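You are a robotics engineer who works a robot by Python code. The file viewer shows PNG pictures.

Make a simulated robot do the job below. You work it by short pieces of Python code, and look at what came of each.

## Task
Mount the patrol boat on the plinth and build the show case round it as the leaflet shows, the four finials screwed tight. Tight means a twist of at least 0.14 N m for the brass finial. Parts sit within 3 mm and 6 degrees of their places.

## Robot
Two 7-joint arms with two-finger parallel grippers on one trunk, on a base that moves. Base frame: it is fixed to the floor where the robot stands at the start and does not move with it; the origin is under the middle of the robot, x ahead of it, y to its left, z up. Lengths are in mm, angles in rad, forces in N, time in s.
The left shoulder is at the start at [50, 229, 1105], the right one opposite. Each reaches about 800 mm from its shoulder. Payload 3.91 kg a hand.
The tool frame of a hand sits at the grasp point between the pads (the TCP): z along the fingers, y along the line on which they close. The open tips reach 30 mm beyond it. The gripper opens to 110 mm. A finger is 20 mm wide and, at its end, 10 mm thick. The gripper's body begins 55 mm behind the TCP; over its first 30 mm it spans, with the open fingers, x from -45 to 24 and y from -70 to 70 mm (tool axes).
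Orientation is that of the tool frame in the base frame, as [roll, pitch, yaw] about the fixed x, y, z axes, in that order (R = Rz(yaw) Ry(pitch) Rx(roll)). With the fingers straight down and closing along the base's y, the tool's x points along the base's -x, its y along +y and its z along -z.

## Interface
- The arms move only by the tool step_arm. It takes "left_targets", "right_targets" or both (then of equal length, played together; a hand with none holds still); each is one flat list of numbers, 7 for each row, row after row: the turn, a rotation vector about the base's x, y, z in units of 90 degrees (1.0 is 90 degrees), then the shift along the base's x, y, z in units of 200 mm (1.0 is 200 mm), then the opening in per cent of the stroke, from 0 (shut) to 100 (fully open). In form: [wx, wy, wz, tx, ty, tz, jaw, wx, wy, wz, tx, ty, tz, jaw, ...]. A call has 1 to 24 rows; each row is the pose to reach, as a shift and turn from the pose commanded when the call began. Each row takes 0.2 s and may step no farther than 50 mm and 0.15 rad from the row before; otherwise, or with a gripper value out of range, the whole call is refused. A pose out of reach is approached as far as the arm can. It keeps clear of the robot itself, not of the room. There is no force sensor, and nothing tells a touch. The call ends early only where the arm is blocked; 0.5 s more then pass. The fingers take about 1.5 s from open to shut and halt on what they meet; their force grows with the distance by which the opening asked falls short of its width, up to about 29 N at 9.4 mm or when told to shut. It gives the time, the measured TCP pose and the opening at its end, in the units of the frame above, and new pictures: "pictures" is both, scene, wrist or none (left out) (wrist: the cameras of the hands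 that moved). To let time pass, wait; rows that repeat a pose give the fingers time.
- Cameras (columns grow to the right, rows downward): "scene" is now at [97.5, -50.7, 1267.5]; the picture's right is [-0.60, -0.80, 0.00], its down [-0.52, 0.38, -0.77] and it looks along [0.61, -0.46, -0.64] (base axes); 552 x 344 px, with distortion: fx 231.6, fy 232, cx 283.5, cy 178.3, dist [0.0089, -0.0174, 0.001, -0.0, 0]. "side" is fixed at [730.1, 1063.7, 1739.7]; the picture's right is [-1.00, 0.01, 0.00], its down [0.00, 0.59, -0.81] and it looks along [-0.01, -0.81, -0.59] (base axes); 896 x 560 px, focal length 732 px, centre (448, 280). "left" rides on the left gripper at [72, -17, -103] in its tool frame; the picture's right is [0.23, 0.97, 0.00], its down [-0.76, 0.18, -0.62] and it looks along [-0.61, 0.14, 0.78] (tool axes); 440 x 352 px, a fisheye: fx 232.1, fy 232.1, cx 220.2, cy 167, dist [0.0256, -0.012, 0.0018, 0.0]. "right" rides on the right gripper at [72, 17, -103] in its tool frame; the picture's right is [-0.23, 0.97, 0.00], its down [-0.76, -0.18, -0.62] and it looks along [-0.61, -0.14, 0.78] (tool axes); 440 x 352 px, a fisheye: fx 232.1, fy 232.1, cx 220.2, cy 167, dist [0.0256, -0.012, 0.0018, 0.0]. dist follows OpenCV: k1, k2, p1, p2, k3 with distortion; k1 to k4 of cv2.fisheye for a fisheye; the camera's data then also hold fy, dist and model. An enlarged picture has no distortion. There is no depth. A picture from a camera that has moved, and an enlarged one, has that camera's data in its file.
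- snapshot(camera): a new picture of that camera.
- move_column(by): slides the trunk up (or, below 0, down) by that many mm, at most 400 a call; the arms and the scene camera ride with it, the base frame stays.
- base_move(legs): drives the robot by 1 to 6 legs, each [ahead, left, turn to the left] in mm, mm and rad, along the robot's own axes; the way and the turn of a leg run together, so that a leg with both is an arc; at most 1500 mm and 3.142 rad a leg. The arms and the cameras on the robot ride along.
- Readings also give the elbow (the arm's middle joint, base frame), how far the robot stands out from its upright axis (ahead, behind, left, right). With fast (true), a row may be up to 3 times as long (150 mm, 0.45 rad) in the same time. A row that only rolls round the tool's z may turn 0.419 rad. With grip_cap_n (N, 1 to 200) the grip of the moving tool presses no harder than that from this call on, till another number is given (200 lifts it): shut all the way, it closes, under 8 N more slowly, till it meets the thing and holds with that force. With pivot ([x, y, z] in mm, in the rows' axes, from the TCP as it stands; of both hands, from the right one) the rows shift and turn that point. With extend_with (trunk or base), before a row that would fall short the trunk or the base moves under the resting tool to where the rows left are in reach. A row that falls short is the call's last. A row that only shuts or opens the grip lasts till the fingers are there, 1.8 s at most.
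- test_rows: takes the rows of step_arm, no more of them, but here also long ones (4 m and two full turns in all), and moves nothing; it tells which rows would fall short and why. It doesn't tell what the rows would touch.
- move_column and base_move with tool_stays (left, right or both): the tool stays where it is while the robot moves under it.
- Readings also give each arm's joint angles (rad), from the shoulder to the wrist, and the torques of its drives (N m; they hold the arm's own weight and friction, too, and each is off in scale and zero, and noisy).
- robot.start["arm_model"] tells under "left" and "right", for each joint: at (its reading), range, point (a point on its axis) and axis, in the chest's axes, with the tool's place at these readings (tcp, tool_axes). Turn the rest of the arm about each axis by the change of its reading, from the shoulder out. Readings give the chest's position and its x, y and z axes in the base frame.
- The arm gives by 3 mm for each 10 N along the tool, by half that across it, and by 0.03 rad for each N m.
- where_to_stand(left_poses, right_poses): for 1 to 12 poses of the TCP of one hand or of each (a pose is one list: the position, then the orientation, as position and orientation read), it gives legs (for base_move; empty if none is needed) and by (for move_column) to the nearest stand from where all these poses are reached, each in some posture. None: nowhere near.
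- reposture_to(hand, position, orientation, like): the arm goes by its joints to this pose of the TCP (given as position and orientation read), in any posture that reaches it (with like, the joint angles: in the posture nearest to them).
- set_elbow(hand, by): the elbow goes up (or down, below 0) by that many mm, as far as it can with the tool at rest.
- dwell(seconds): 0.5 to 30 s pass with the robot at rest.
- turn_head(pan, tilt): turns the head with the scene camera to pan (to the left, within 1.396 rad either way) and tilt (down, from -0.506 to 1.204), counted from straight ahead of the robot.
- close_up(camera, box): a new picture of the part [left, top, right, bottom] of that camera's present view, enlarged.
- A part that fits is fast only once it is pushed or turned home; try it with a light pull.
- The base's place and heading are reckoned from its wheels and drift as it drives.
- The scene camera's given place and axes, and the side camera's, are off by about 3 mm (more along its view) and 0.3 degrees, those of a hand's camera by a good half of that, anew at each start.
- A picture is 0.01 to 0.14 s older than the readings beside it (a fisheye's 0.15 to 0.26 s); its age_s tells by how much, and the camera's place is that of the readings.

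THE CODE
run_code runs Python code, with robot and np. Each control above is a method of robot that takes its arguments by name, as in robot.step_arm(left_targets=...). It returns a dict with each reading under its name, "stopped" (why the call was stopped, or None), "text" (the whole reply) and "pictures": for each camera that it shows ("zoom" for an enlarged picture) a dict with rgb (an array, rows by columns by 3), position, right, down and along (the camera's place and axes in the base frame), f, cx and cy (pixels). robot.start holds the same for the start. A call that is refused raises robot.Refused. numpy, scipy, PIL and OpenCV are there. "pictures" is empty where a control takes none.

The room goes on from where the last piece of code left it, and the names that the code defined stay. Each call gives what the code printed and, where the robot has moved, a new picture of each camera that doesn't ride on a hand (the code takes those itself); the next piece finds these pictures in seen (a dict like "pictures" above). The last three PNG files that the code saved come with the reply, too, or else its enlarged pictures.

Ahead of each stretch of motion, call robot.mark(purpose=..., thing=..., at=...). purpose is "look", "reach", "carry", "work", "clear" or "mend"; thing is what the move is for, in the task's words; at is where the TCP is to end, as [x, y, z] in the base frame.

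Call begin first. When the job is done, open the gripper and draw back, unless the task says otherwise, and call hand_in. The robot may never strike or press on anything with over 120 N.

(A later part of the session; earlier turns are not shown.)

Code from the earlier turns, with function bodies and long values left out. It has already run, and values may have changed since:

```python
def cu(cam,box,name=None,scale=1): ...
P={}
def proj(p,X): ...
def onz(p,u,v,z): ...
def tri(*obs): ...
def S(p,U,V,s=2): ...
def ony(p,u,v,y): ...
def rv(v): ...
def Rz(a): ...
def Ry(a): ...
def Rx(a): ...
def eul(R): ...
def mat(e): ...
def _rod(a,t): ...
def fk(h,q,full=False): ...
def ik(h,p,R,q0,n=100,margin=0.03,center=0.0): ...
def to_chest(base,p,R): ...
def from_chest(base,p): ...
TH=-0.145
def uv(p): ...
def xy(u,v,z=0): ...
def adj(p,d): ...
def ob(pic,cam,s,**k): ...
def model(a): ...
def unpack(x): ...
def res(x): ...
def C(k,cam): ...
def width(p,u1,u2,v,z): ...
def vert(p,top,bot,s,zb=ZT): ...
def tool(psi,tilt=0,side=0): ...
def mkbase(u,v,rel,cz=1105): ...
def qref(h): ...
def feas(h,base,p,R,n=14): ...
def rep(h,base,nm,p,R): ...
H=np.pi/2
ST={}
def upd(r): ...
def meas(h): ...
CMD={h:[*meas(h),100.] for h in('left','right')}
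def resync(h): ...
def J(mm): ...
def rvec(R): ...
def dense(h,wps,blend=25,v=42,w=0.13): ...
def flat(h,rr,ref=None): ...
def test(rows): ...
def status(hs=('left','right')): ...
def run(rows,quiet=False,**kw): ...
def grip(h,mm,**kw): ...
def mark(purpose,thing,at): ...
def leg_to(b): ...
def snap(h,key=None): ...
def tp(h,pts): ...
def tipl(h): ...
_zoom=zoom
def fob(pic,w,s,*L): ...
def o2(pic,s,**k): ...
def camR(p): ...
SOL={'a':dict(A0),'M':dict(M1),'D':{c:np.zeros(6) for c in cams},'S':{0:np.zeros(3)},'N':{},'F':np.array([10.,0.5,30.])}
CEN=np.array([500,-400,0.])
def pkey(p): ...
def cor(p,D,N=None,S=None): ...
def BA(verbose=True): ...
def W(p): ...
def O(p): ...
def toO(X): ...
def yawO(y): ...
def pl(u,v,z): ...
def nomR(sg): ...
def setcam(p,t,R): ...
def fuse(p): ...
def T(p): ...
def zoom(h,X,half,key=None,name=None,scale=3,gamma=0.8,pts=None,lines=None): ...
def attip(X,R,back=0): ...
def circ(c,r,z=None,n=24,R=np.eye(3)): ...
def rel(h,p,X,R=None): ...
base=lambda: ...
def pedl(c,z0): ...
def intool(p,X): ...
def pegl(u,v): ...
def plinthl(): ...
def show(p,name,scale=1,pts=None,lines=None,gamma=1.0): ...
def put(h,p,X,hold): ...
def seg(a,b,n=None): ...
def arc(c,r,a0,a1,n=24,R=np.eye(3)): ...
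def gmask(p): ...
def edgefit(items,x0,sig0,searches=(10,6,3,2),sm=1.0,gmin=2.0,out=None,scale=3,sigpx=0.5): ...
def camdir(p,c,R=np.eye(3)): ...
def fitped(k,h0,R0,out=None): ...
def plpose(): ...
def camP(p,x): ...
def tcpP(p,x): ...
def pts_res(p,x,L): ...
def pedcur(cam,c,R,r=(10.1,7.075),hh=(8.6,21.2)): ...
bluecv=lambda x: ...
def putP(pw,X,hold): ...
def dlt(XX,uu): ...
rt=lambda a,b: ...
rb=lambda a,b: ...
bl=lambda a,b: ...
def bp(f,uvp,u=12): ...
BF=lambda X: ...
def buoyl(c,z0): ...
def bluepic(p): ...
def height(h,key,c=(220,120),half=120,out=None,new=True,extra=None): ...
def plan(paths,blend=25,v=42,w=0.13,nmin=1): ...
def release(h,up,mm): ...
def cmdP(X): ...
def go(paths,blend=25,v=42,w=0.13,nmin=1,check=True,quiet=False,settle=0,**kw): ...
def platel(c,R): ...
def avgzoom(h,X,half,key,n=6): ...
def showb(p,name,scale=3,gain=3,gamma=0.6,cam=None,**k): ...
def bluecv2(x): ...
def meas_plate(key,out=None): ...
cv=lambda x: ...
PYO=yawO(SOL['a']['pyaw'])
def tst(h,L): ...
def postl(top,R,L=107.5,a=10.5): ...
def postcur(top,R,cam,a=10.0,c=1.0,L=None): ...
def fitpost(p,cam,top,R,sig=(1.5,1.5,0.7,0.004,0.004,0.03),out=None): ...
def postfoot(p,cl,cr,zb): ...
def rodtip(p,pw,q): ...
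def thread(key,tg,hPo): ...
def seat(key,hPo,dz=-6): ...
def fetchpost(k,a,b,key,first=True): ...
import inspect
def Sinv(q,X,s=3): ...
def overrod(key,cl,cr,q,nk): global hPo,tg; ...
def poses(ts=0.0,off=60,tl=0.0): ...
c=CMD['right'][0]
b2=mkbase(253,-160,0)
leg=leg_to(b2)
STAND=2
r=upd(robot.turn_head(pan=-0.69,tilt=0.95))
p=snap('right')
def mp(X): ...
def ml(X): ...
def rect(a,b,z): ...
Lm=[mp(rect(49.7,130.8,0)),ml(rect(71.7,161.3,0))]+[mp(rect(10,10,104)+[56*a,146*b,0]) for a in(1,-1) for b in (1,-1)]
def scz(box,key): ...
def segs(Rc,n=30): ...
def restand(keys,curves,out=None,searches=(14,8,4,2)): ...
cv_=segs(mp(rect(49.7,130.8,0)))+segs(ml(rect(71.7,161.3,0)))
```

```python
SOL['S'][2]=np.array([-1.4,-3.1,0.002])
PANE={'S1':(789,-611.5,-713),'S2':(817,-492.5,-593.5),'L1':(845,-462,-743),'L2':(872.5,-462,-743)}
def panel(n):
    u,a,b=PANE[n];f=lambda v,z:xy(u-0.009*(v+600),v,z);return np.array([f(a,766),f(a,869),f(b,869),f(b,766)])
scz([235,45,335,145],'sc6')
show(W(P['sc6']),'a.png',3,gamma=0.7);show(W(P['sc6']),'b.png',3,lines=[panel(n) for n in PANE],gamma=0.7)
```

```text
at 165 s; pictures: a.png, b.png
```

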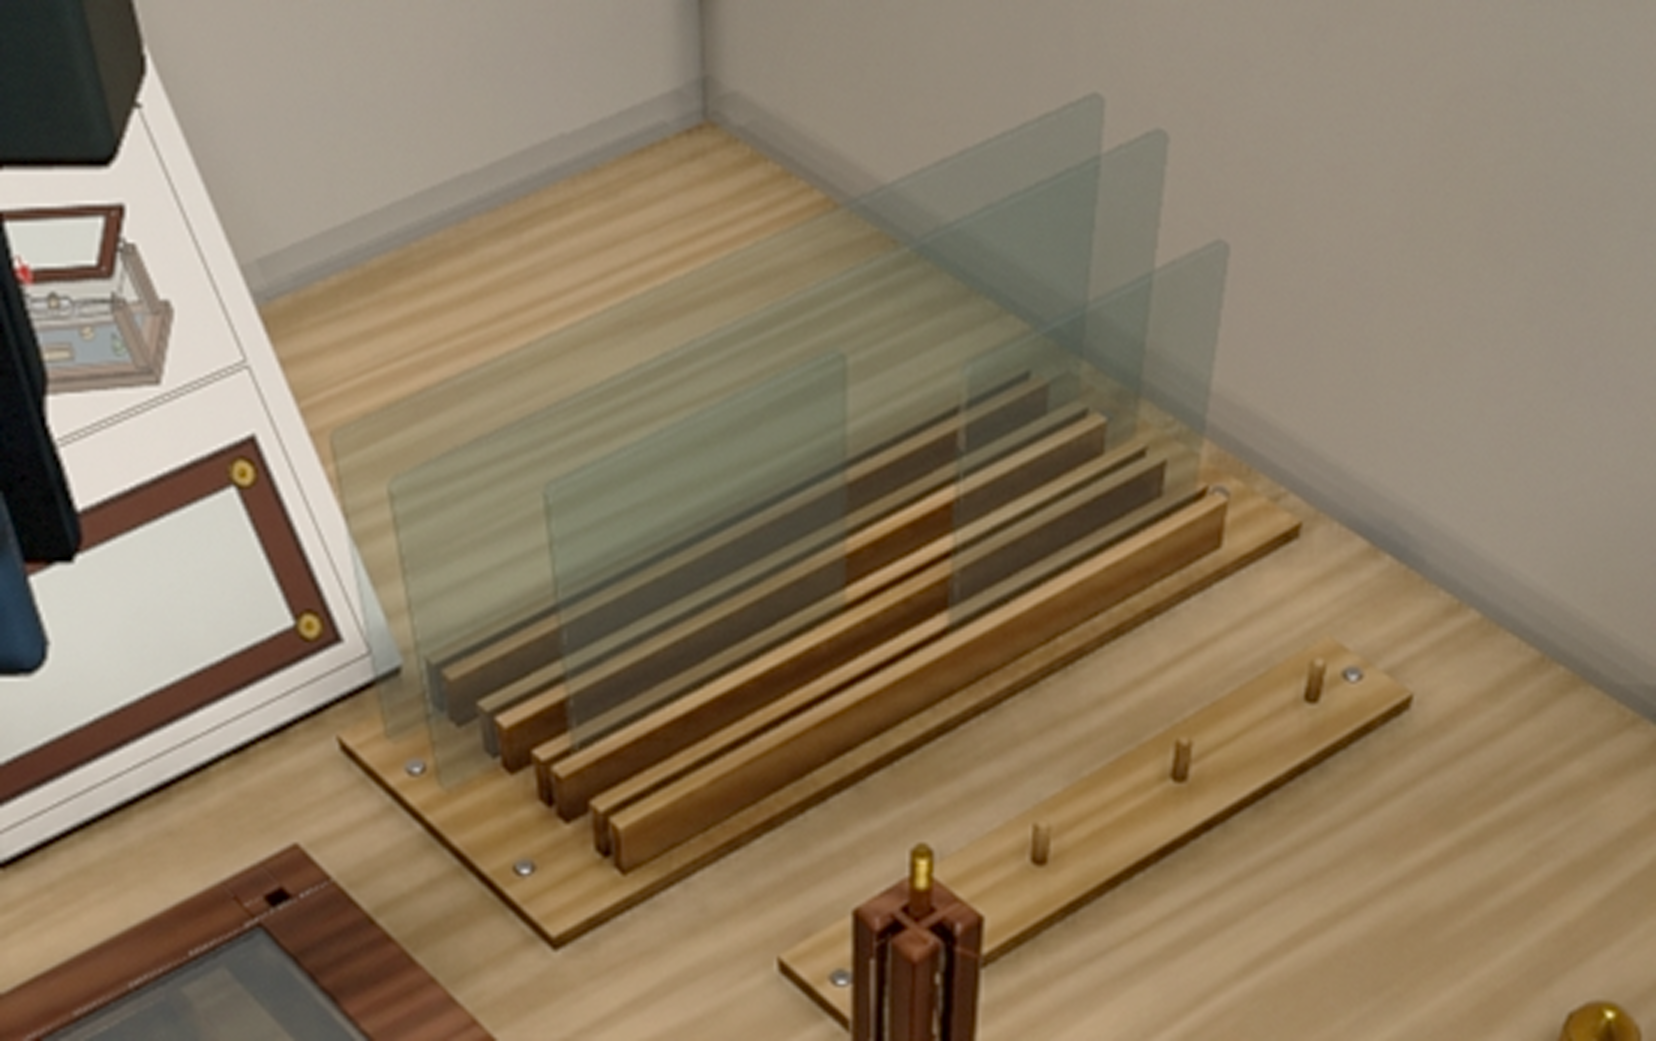

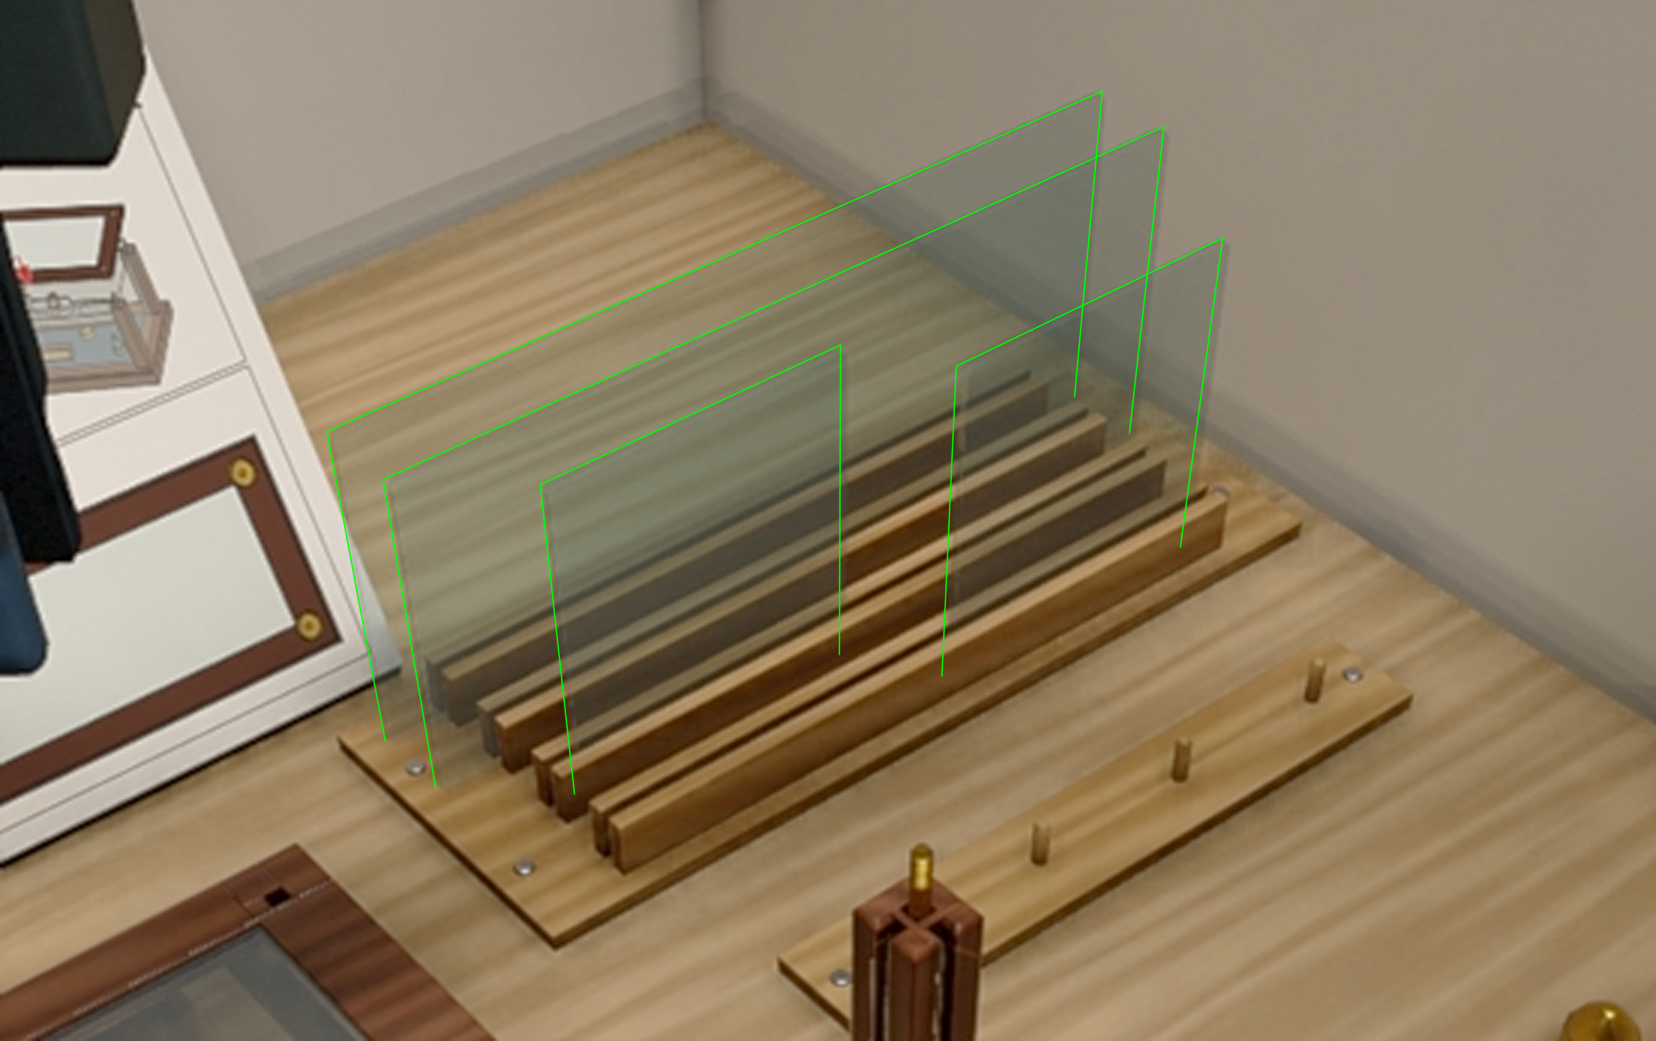

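```python
PYO=yawO(SOL['a']['pyaw']);RY=yawO(TH+0.009);Rp=tool(RY+H);Rq=tool(PYO)
def pgrip(n,off):
    u,a,b=PANE[n];v=(a+b)/2+off;return toO(xy(u-0.009*(v+600),v,866))
g=pgrip('S1',20)
mark('reach','short pane',g)
go({'right':[(g+xy(0,40,85),Rp,J(16)),(g+[0,0,43],Rp,J(15))]},blend=40,settle=1)
p=avgzoom('right',[220,110],80,'r56',3);showb(p,'a.png',3,gain=1.0,gamma=0.8,cam=W(p),lines=[panel(n) for n in PANE]);showb(p,'b.png',3,gain=1.0,gamma=0.8)
```

```text
right p [ 688.2 -747.6  907.5] err [-0.8  -0.75 -1.5 ] rot [-0.08  0.28  0.01] w 15.3 q [ 1.63  1.03 -1.67  1.07 -1.52  1.55 -1.52] elbow uv [ 492. -638. 1102.] tq [13.09 -1.    5.4   0.43  0.03 -0.09  0.13]
t 167.5 base [227.1, -191.4, -0.132] chest [229.7, -192.8, 1096.4]
at 168 s; pictures: scene, side, a.png, b.png
```

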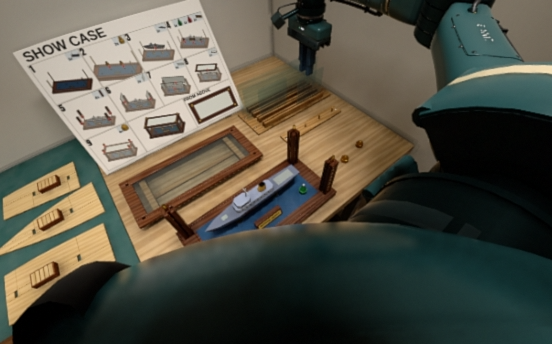

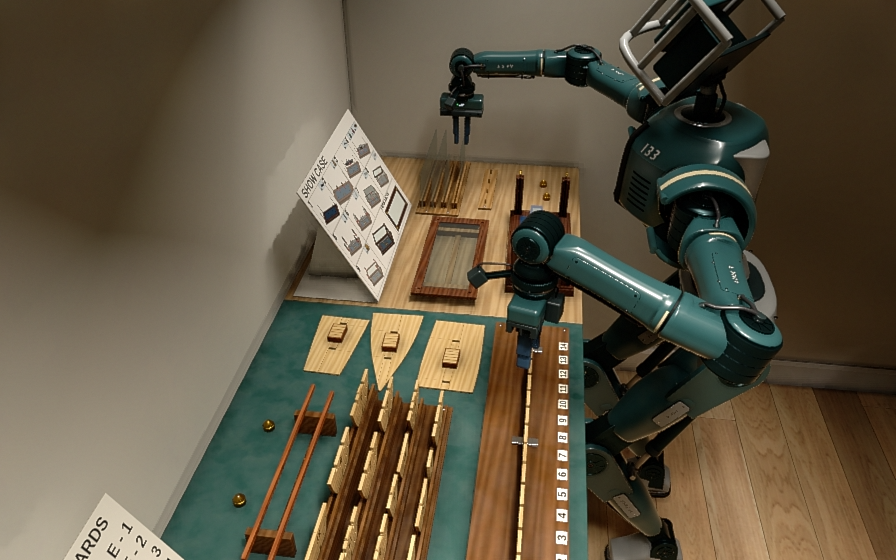

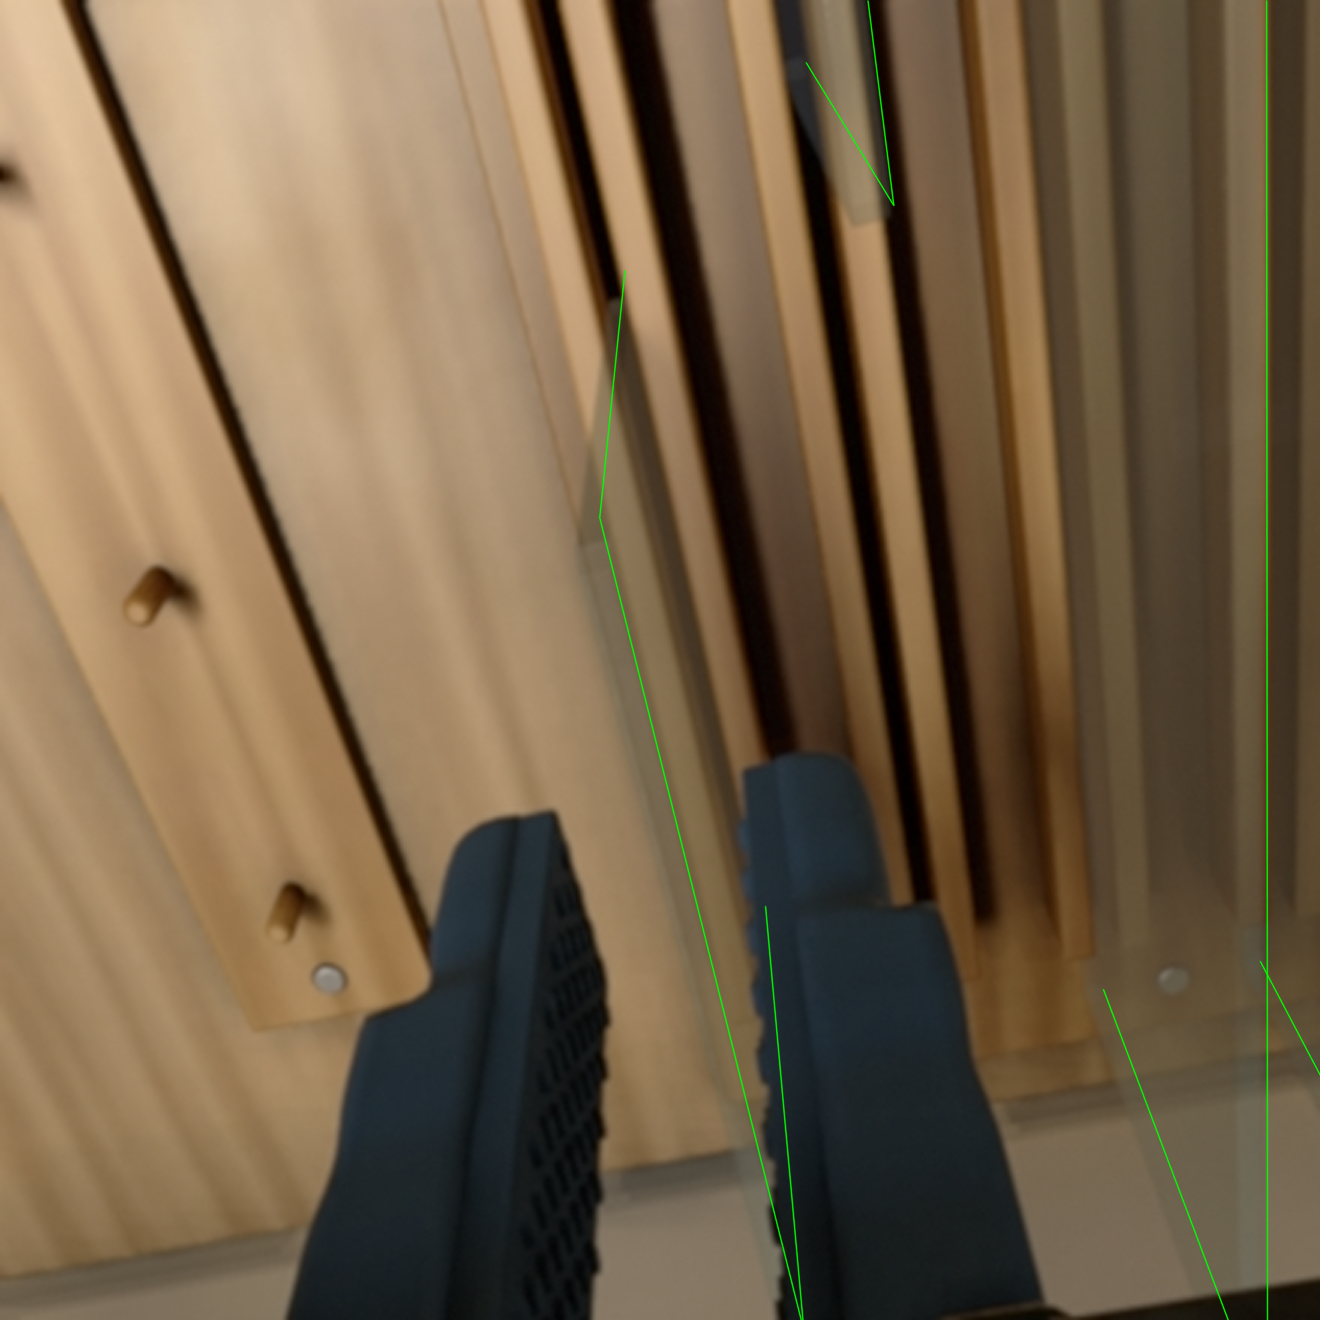

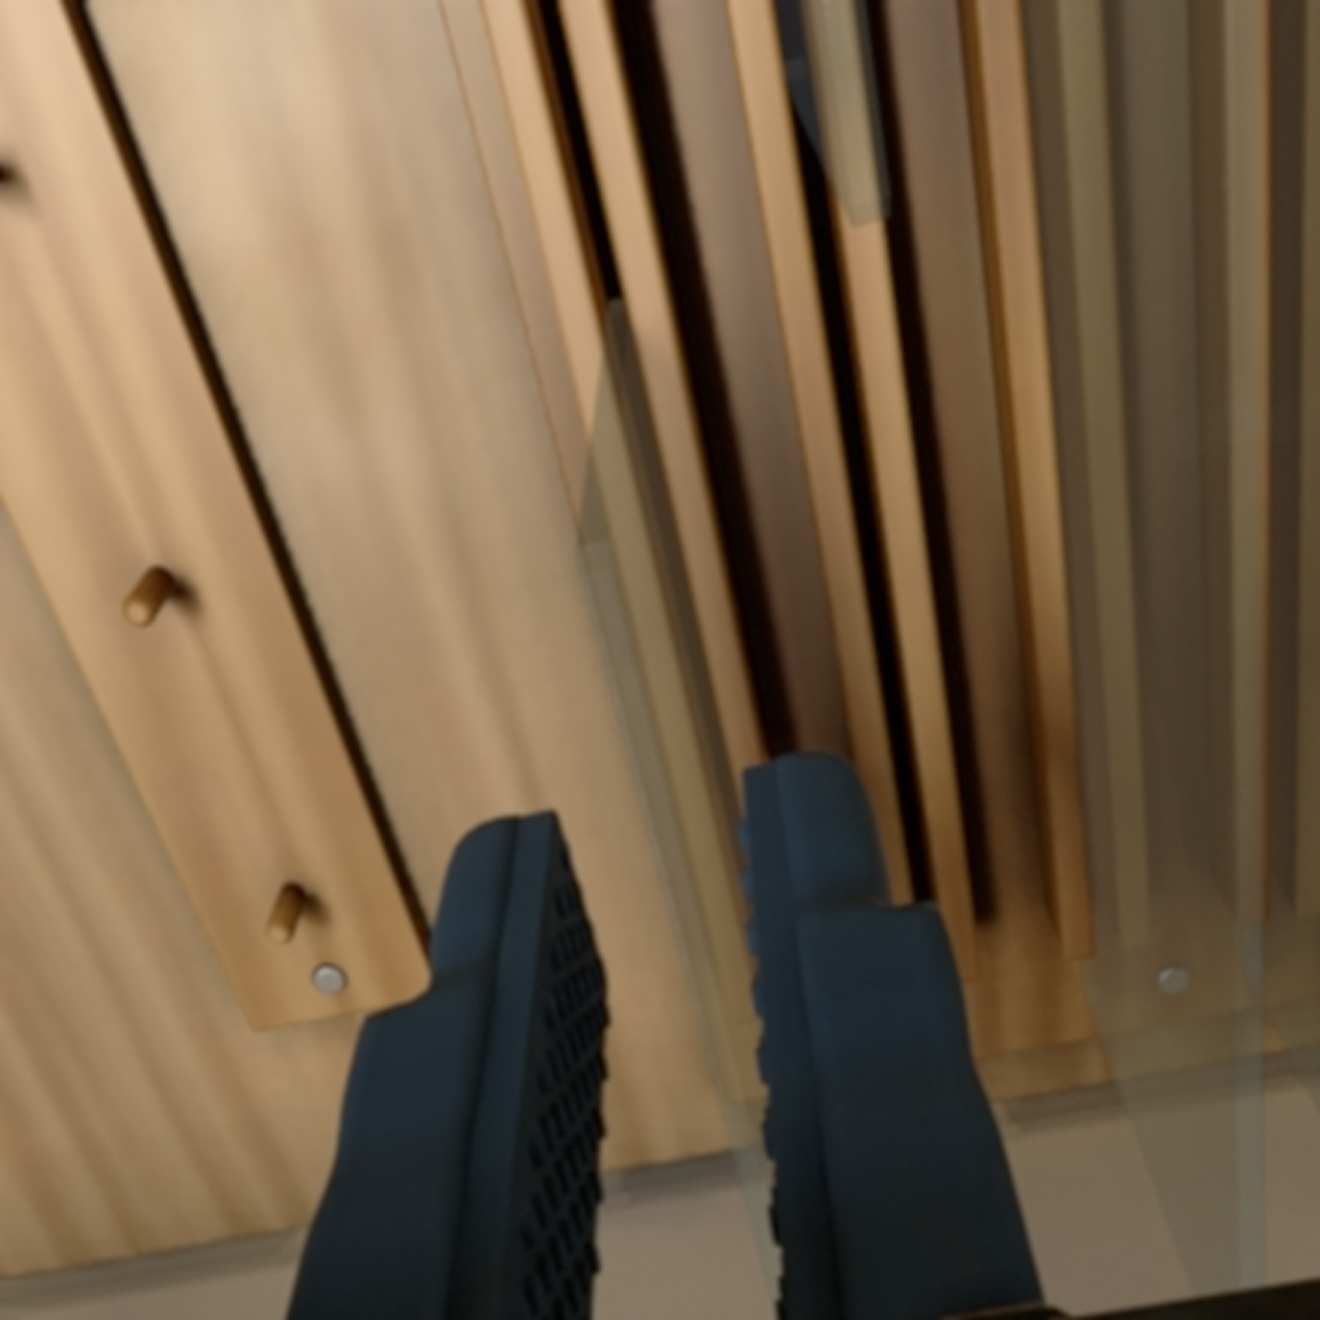

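```python
p=P['r56'];q=O(p)
a=onz(*S(q,592,543,3),867.5);b=onz(*S(q,727,1080,3),869);print(uv(a),uv(b),'tcp',uv(p['tcp'][0]),'slot',uv(onz(*S(q,614,300,3),766)),uv(onz(*S(q,868,220,3),867.5)))
du=np.clip(uv(a)[0]-uv(g)[0],-2,2);print(du)
g=g+xy(du*0.8,-1.5,0)
go({'right':[(g,None,J(12),20)]},quiet=True);grip('right',0)
p=avgzoom('right',[220,110],80,'r57',3);showb(p,'a.png',3,gain=1.0,gamma=0.8)
assert 0.5<ST['right_width']<5
mark('carry','short pane',cmdP([20,-146,225]))
go({'right':[(g+[0,0,32],None,None,16)]})
p=avgzoom('right',[220,110],80,'r58',3);showb(p,'b.png',3,gain=1.0,gamma=0.8)
```

```text
[ 788.14 -611.18  867.5 ] [ 788.46 -670.27  869.  ] tcp [ 789.12 -639.79  908.3 ] slot [ 787.21 -611.96  766.  ] [ 815.4  -591.61  867.5 ]
-1.5413161055198543
right p [ 688.2 -748.   864.8] err [ 0.63  0.15 -1.2 ] rot [-0.08  0.28  0.01] w 2.3 q [ 1.55  1.02 -1.7   1.06 -1.51  1.45 -1.53] elbow uv [ 494. -636. 1094.] tq [13.38 -0.24  5.33 -0.15  0.08 -0.05  0.11]
t 169.5 base [227.1, -191.4, -0.132] chest [229.2, -192.4, 1099.6]
right p [ 688.5 -749.8  897.7] err [ 0.93 -1.65 -0.3 ] rot [-0.08  0.28  0.01] w 2.2 q [ 1.61  1.03 -1.68  1.07 -1.52  1.52 -1.52] elbow uv [ 489. -639. 1103.] tq [13.59 -1.18  5.63 -0.18  0.08  0.05  0.06]
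t 170.5 base [227.1, -191.4, -0.132] chest [229.2, -192.4, 1099.6]
at 170 s; pictures: scene, side, a.png, b.png
```

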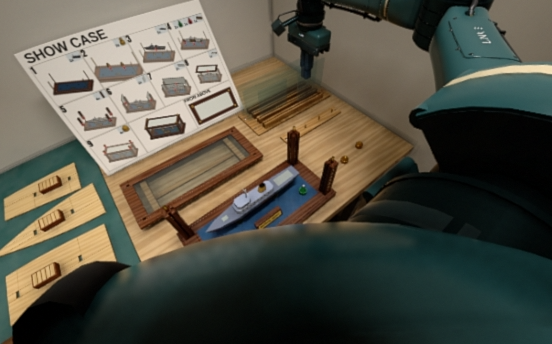

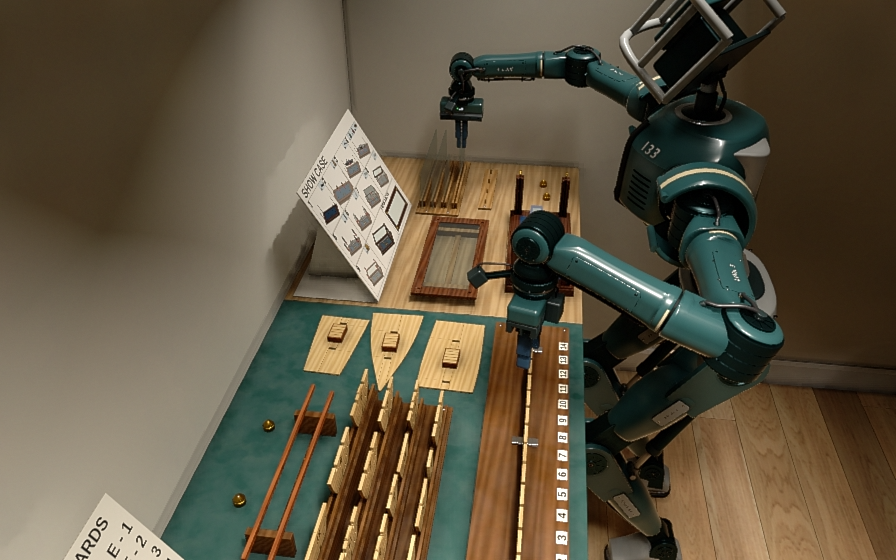

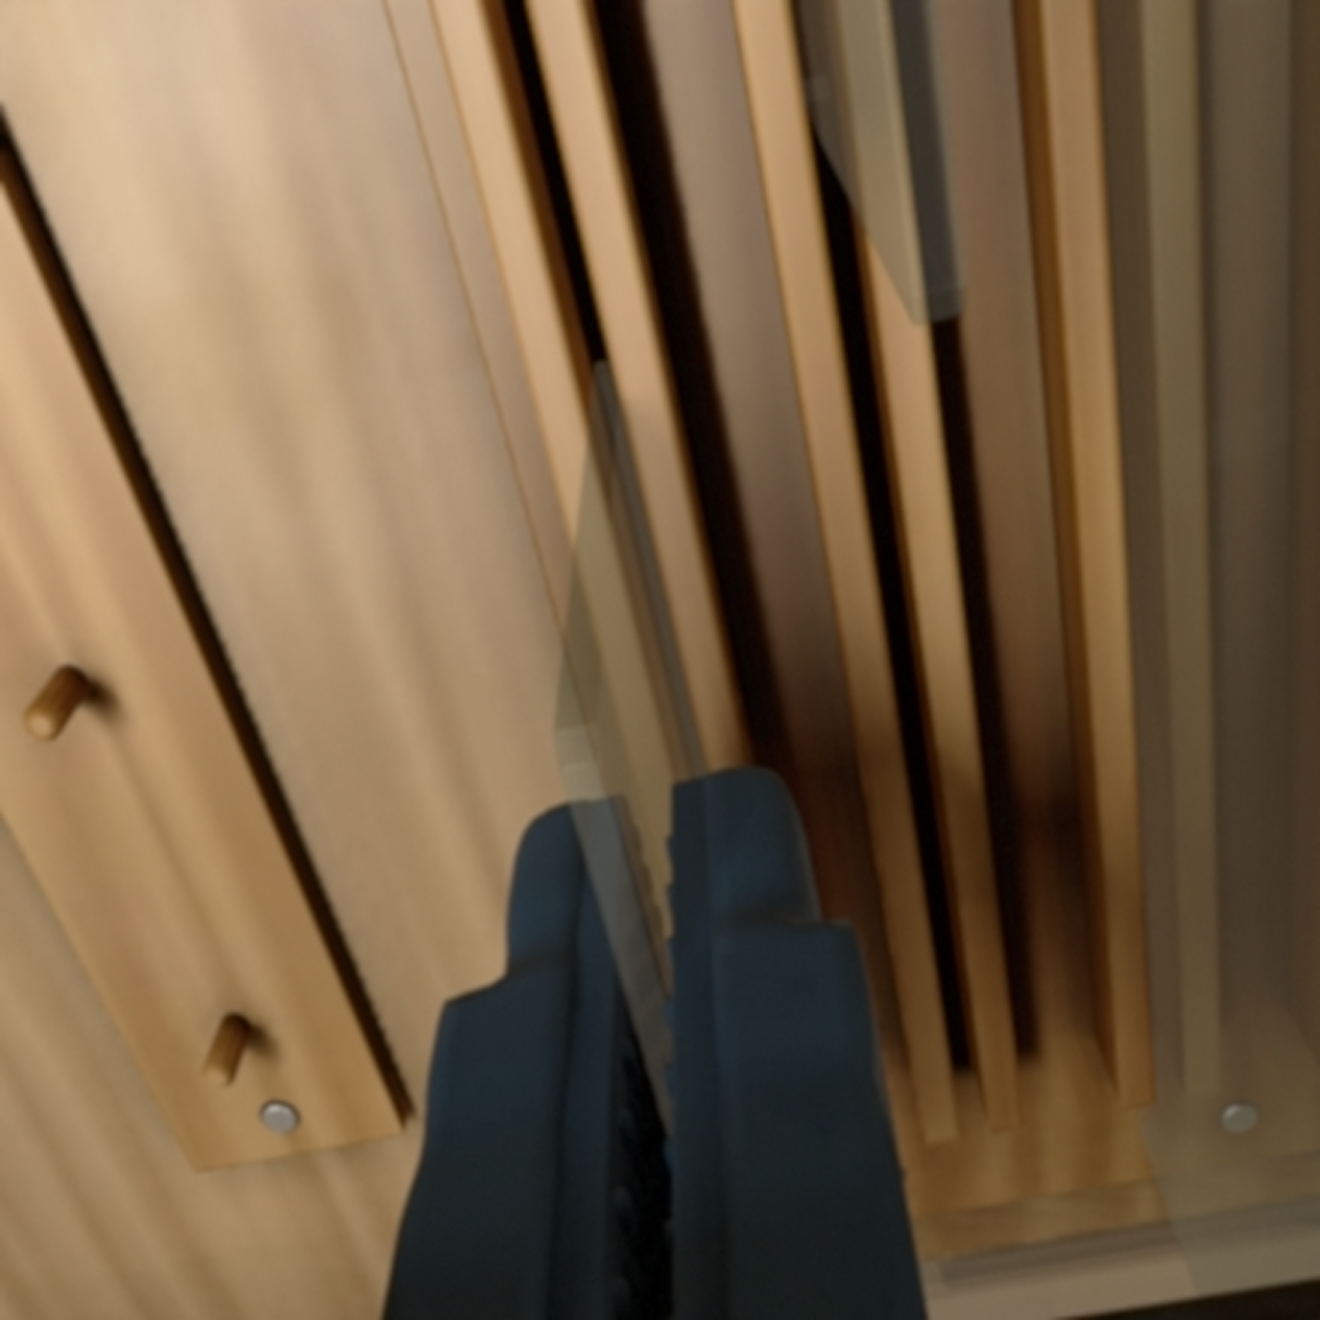

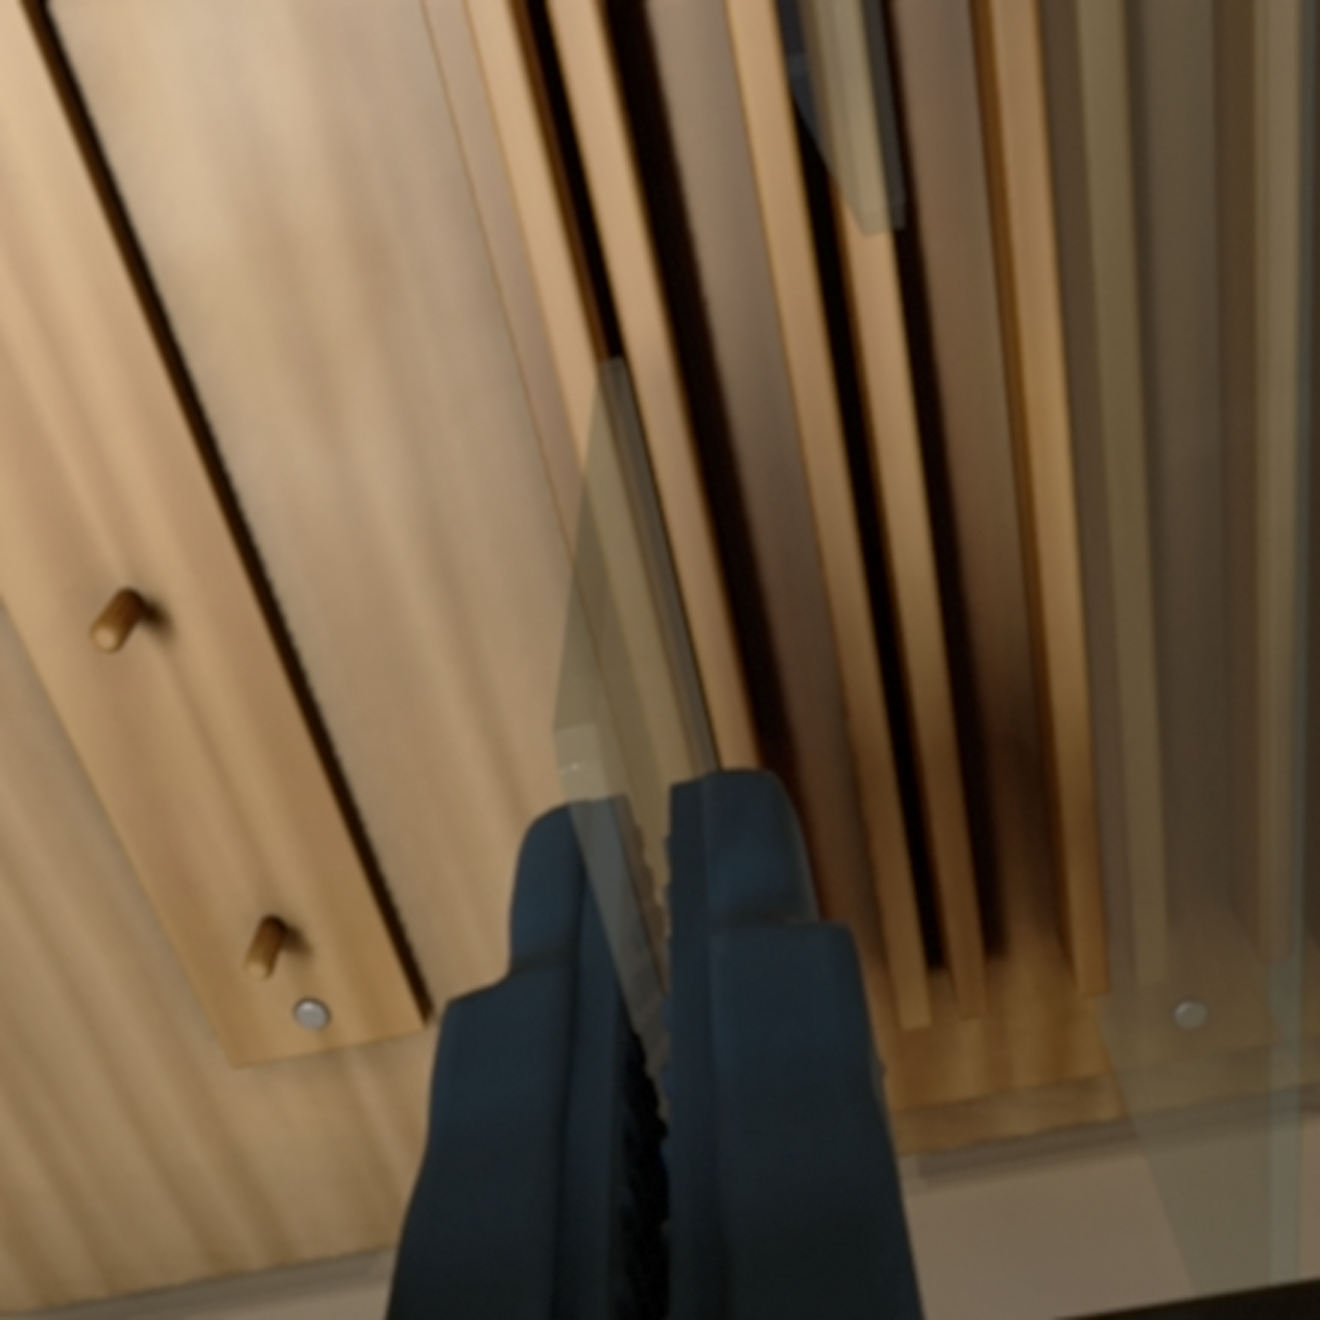

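```python
q=T(P['r58'])
for nm,U,V,z in (('bot+',623,357,96),('bot-',603,361,96),('top-',553,730,-1),('top+',593,722,-1),('t2-',560,773,-4),('t2+',600,762,-4)): print(nm,onz(*S(q,U,V,3),z))
xn=30.5
tq=cmdP([51-xn,-146,126+99])
c=CMD['right'][0]
go({'right':[(c+xy(-15,0,70),tool(RY+H-0.1),None),(c+xy(-90,70,122),tool(PYO+0.8),None),(tq+xy(0,0,14),Rq,None),(tq,Rq,None)]},blend=40,settle=1)
p=avgzoom('right',[210,80],55,'r59',3);showb(p,'a.png',3,gain=1.3)
height('right','r59w',out='c.png')
scz([275,110,355,190],'sc7');show(W(P['sc7']),'b.png',3,gamma=0.7)
```

```text
bot+ [30.82  1.65 96.  ]
bot- [30.92 -0.66 96.  ]
top- [30.3  -1.49 -1.  ]
top+ [30.24  1.28 -1.  ]
t2- [28.52 -1.34 -4.  ]
t2+ [28.69  1.46 -4.  ]
right p [ 512.4 -534.  1006.5] err [ 0.54 -1.54 -1.99] rot [0.1  0.1  0.11] w 2.2 q [ 1.9   1.34 -1.55  2.24 -1.29  1.78  0.92] elbow uv [ 400. -678. 1130.] tq [ 7.2  -2.82  5.09 -0.72  0.   -0.08  0.11]
t 174.0 base [227.1, -191.4, -0.132] chest [229.2, -192.4, 1099.3]
n 178 mad px 0.13
n 179 mad px 0.11
r59w tcp in plinth [  20.96 -146.5   223.81] vs cmd [ 0.46 -0.5  -1.19] corr [-1.16  0.56  0.15] [-0.04 -0.02 -0.06] [0.41 0.37 0.43]
at 174 s; pictures: scene, side, a.png, c.png, b.png
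```

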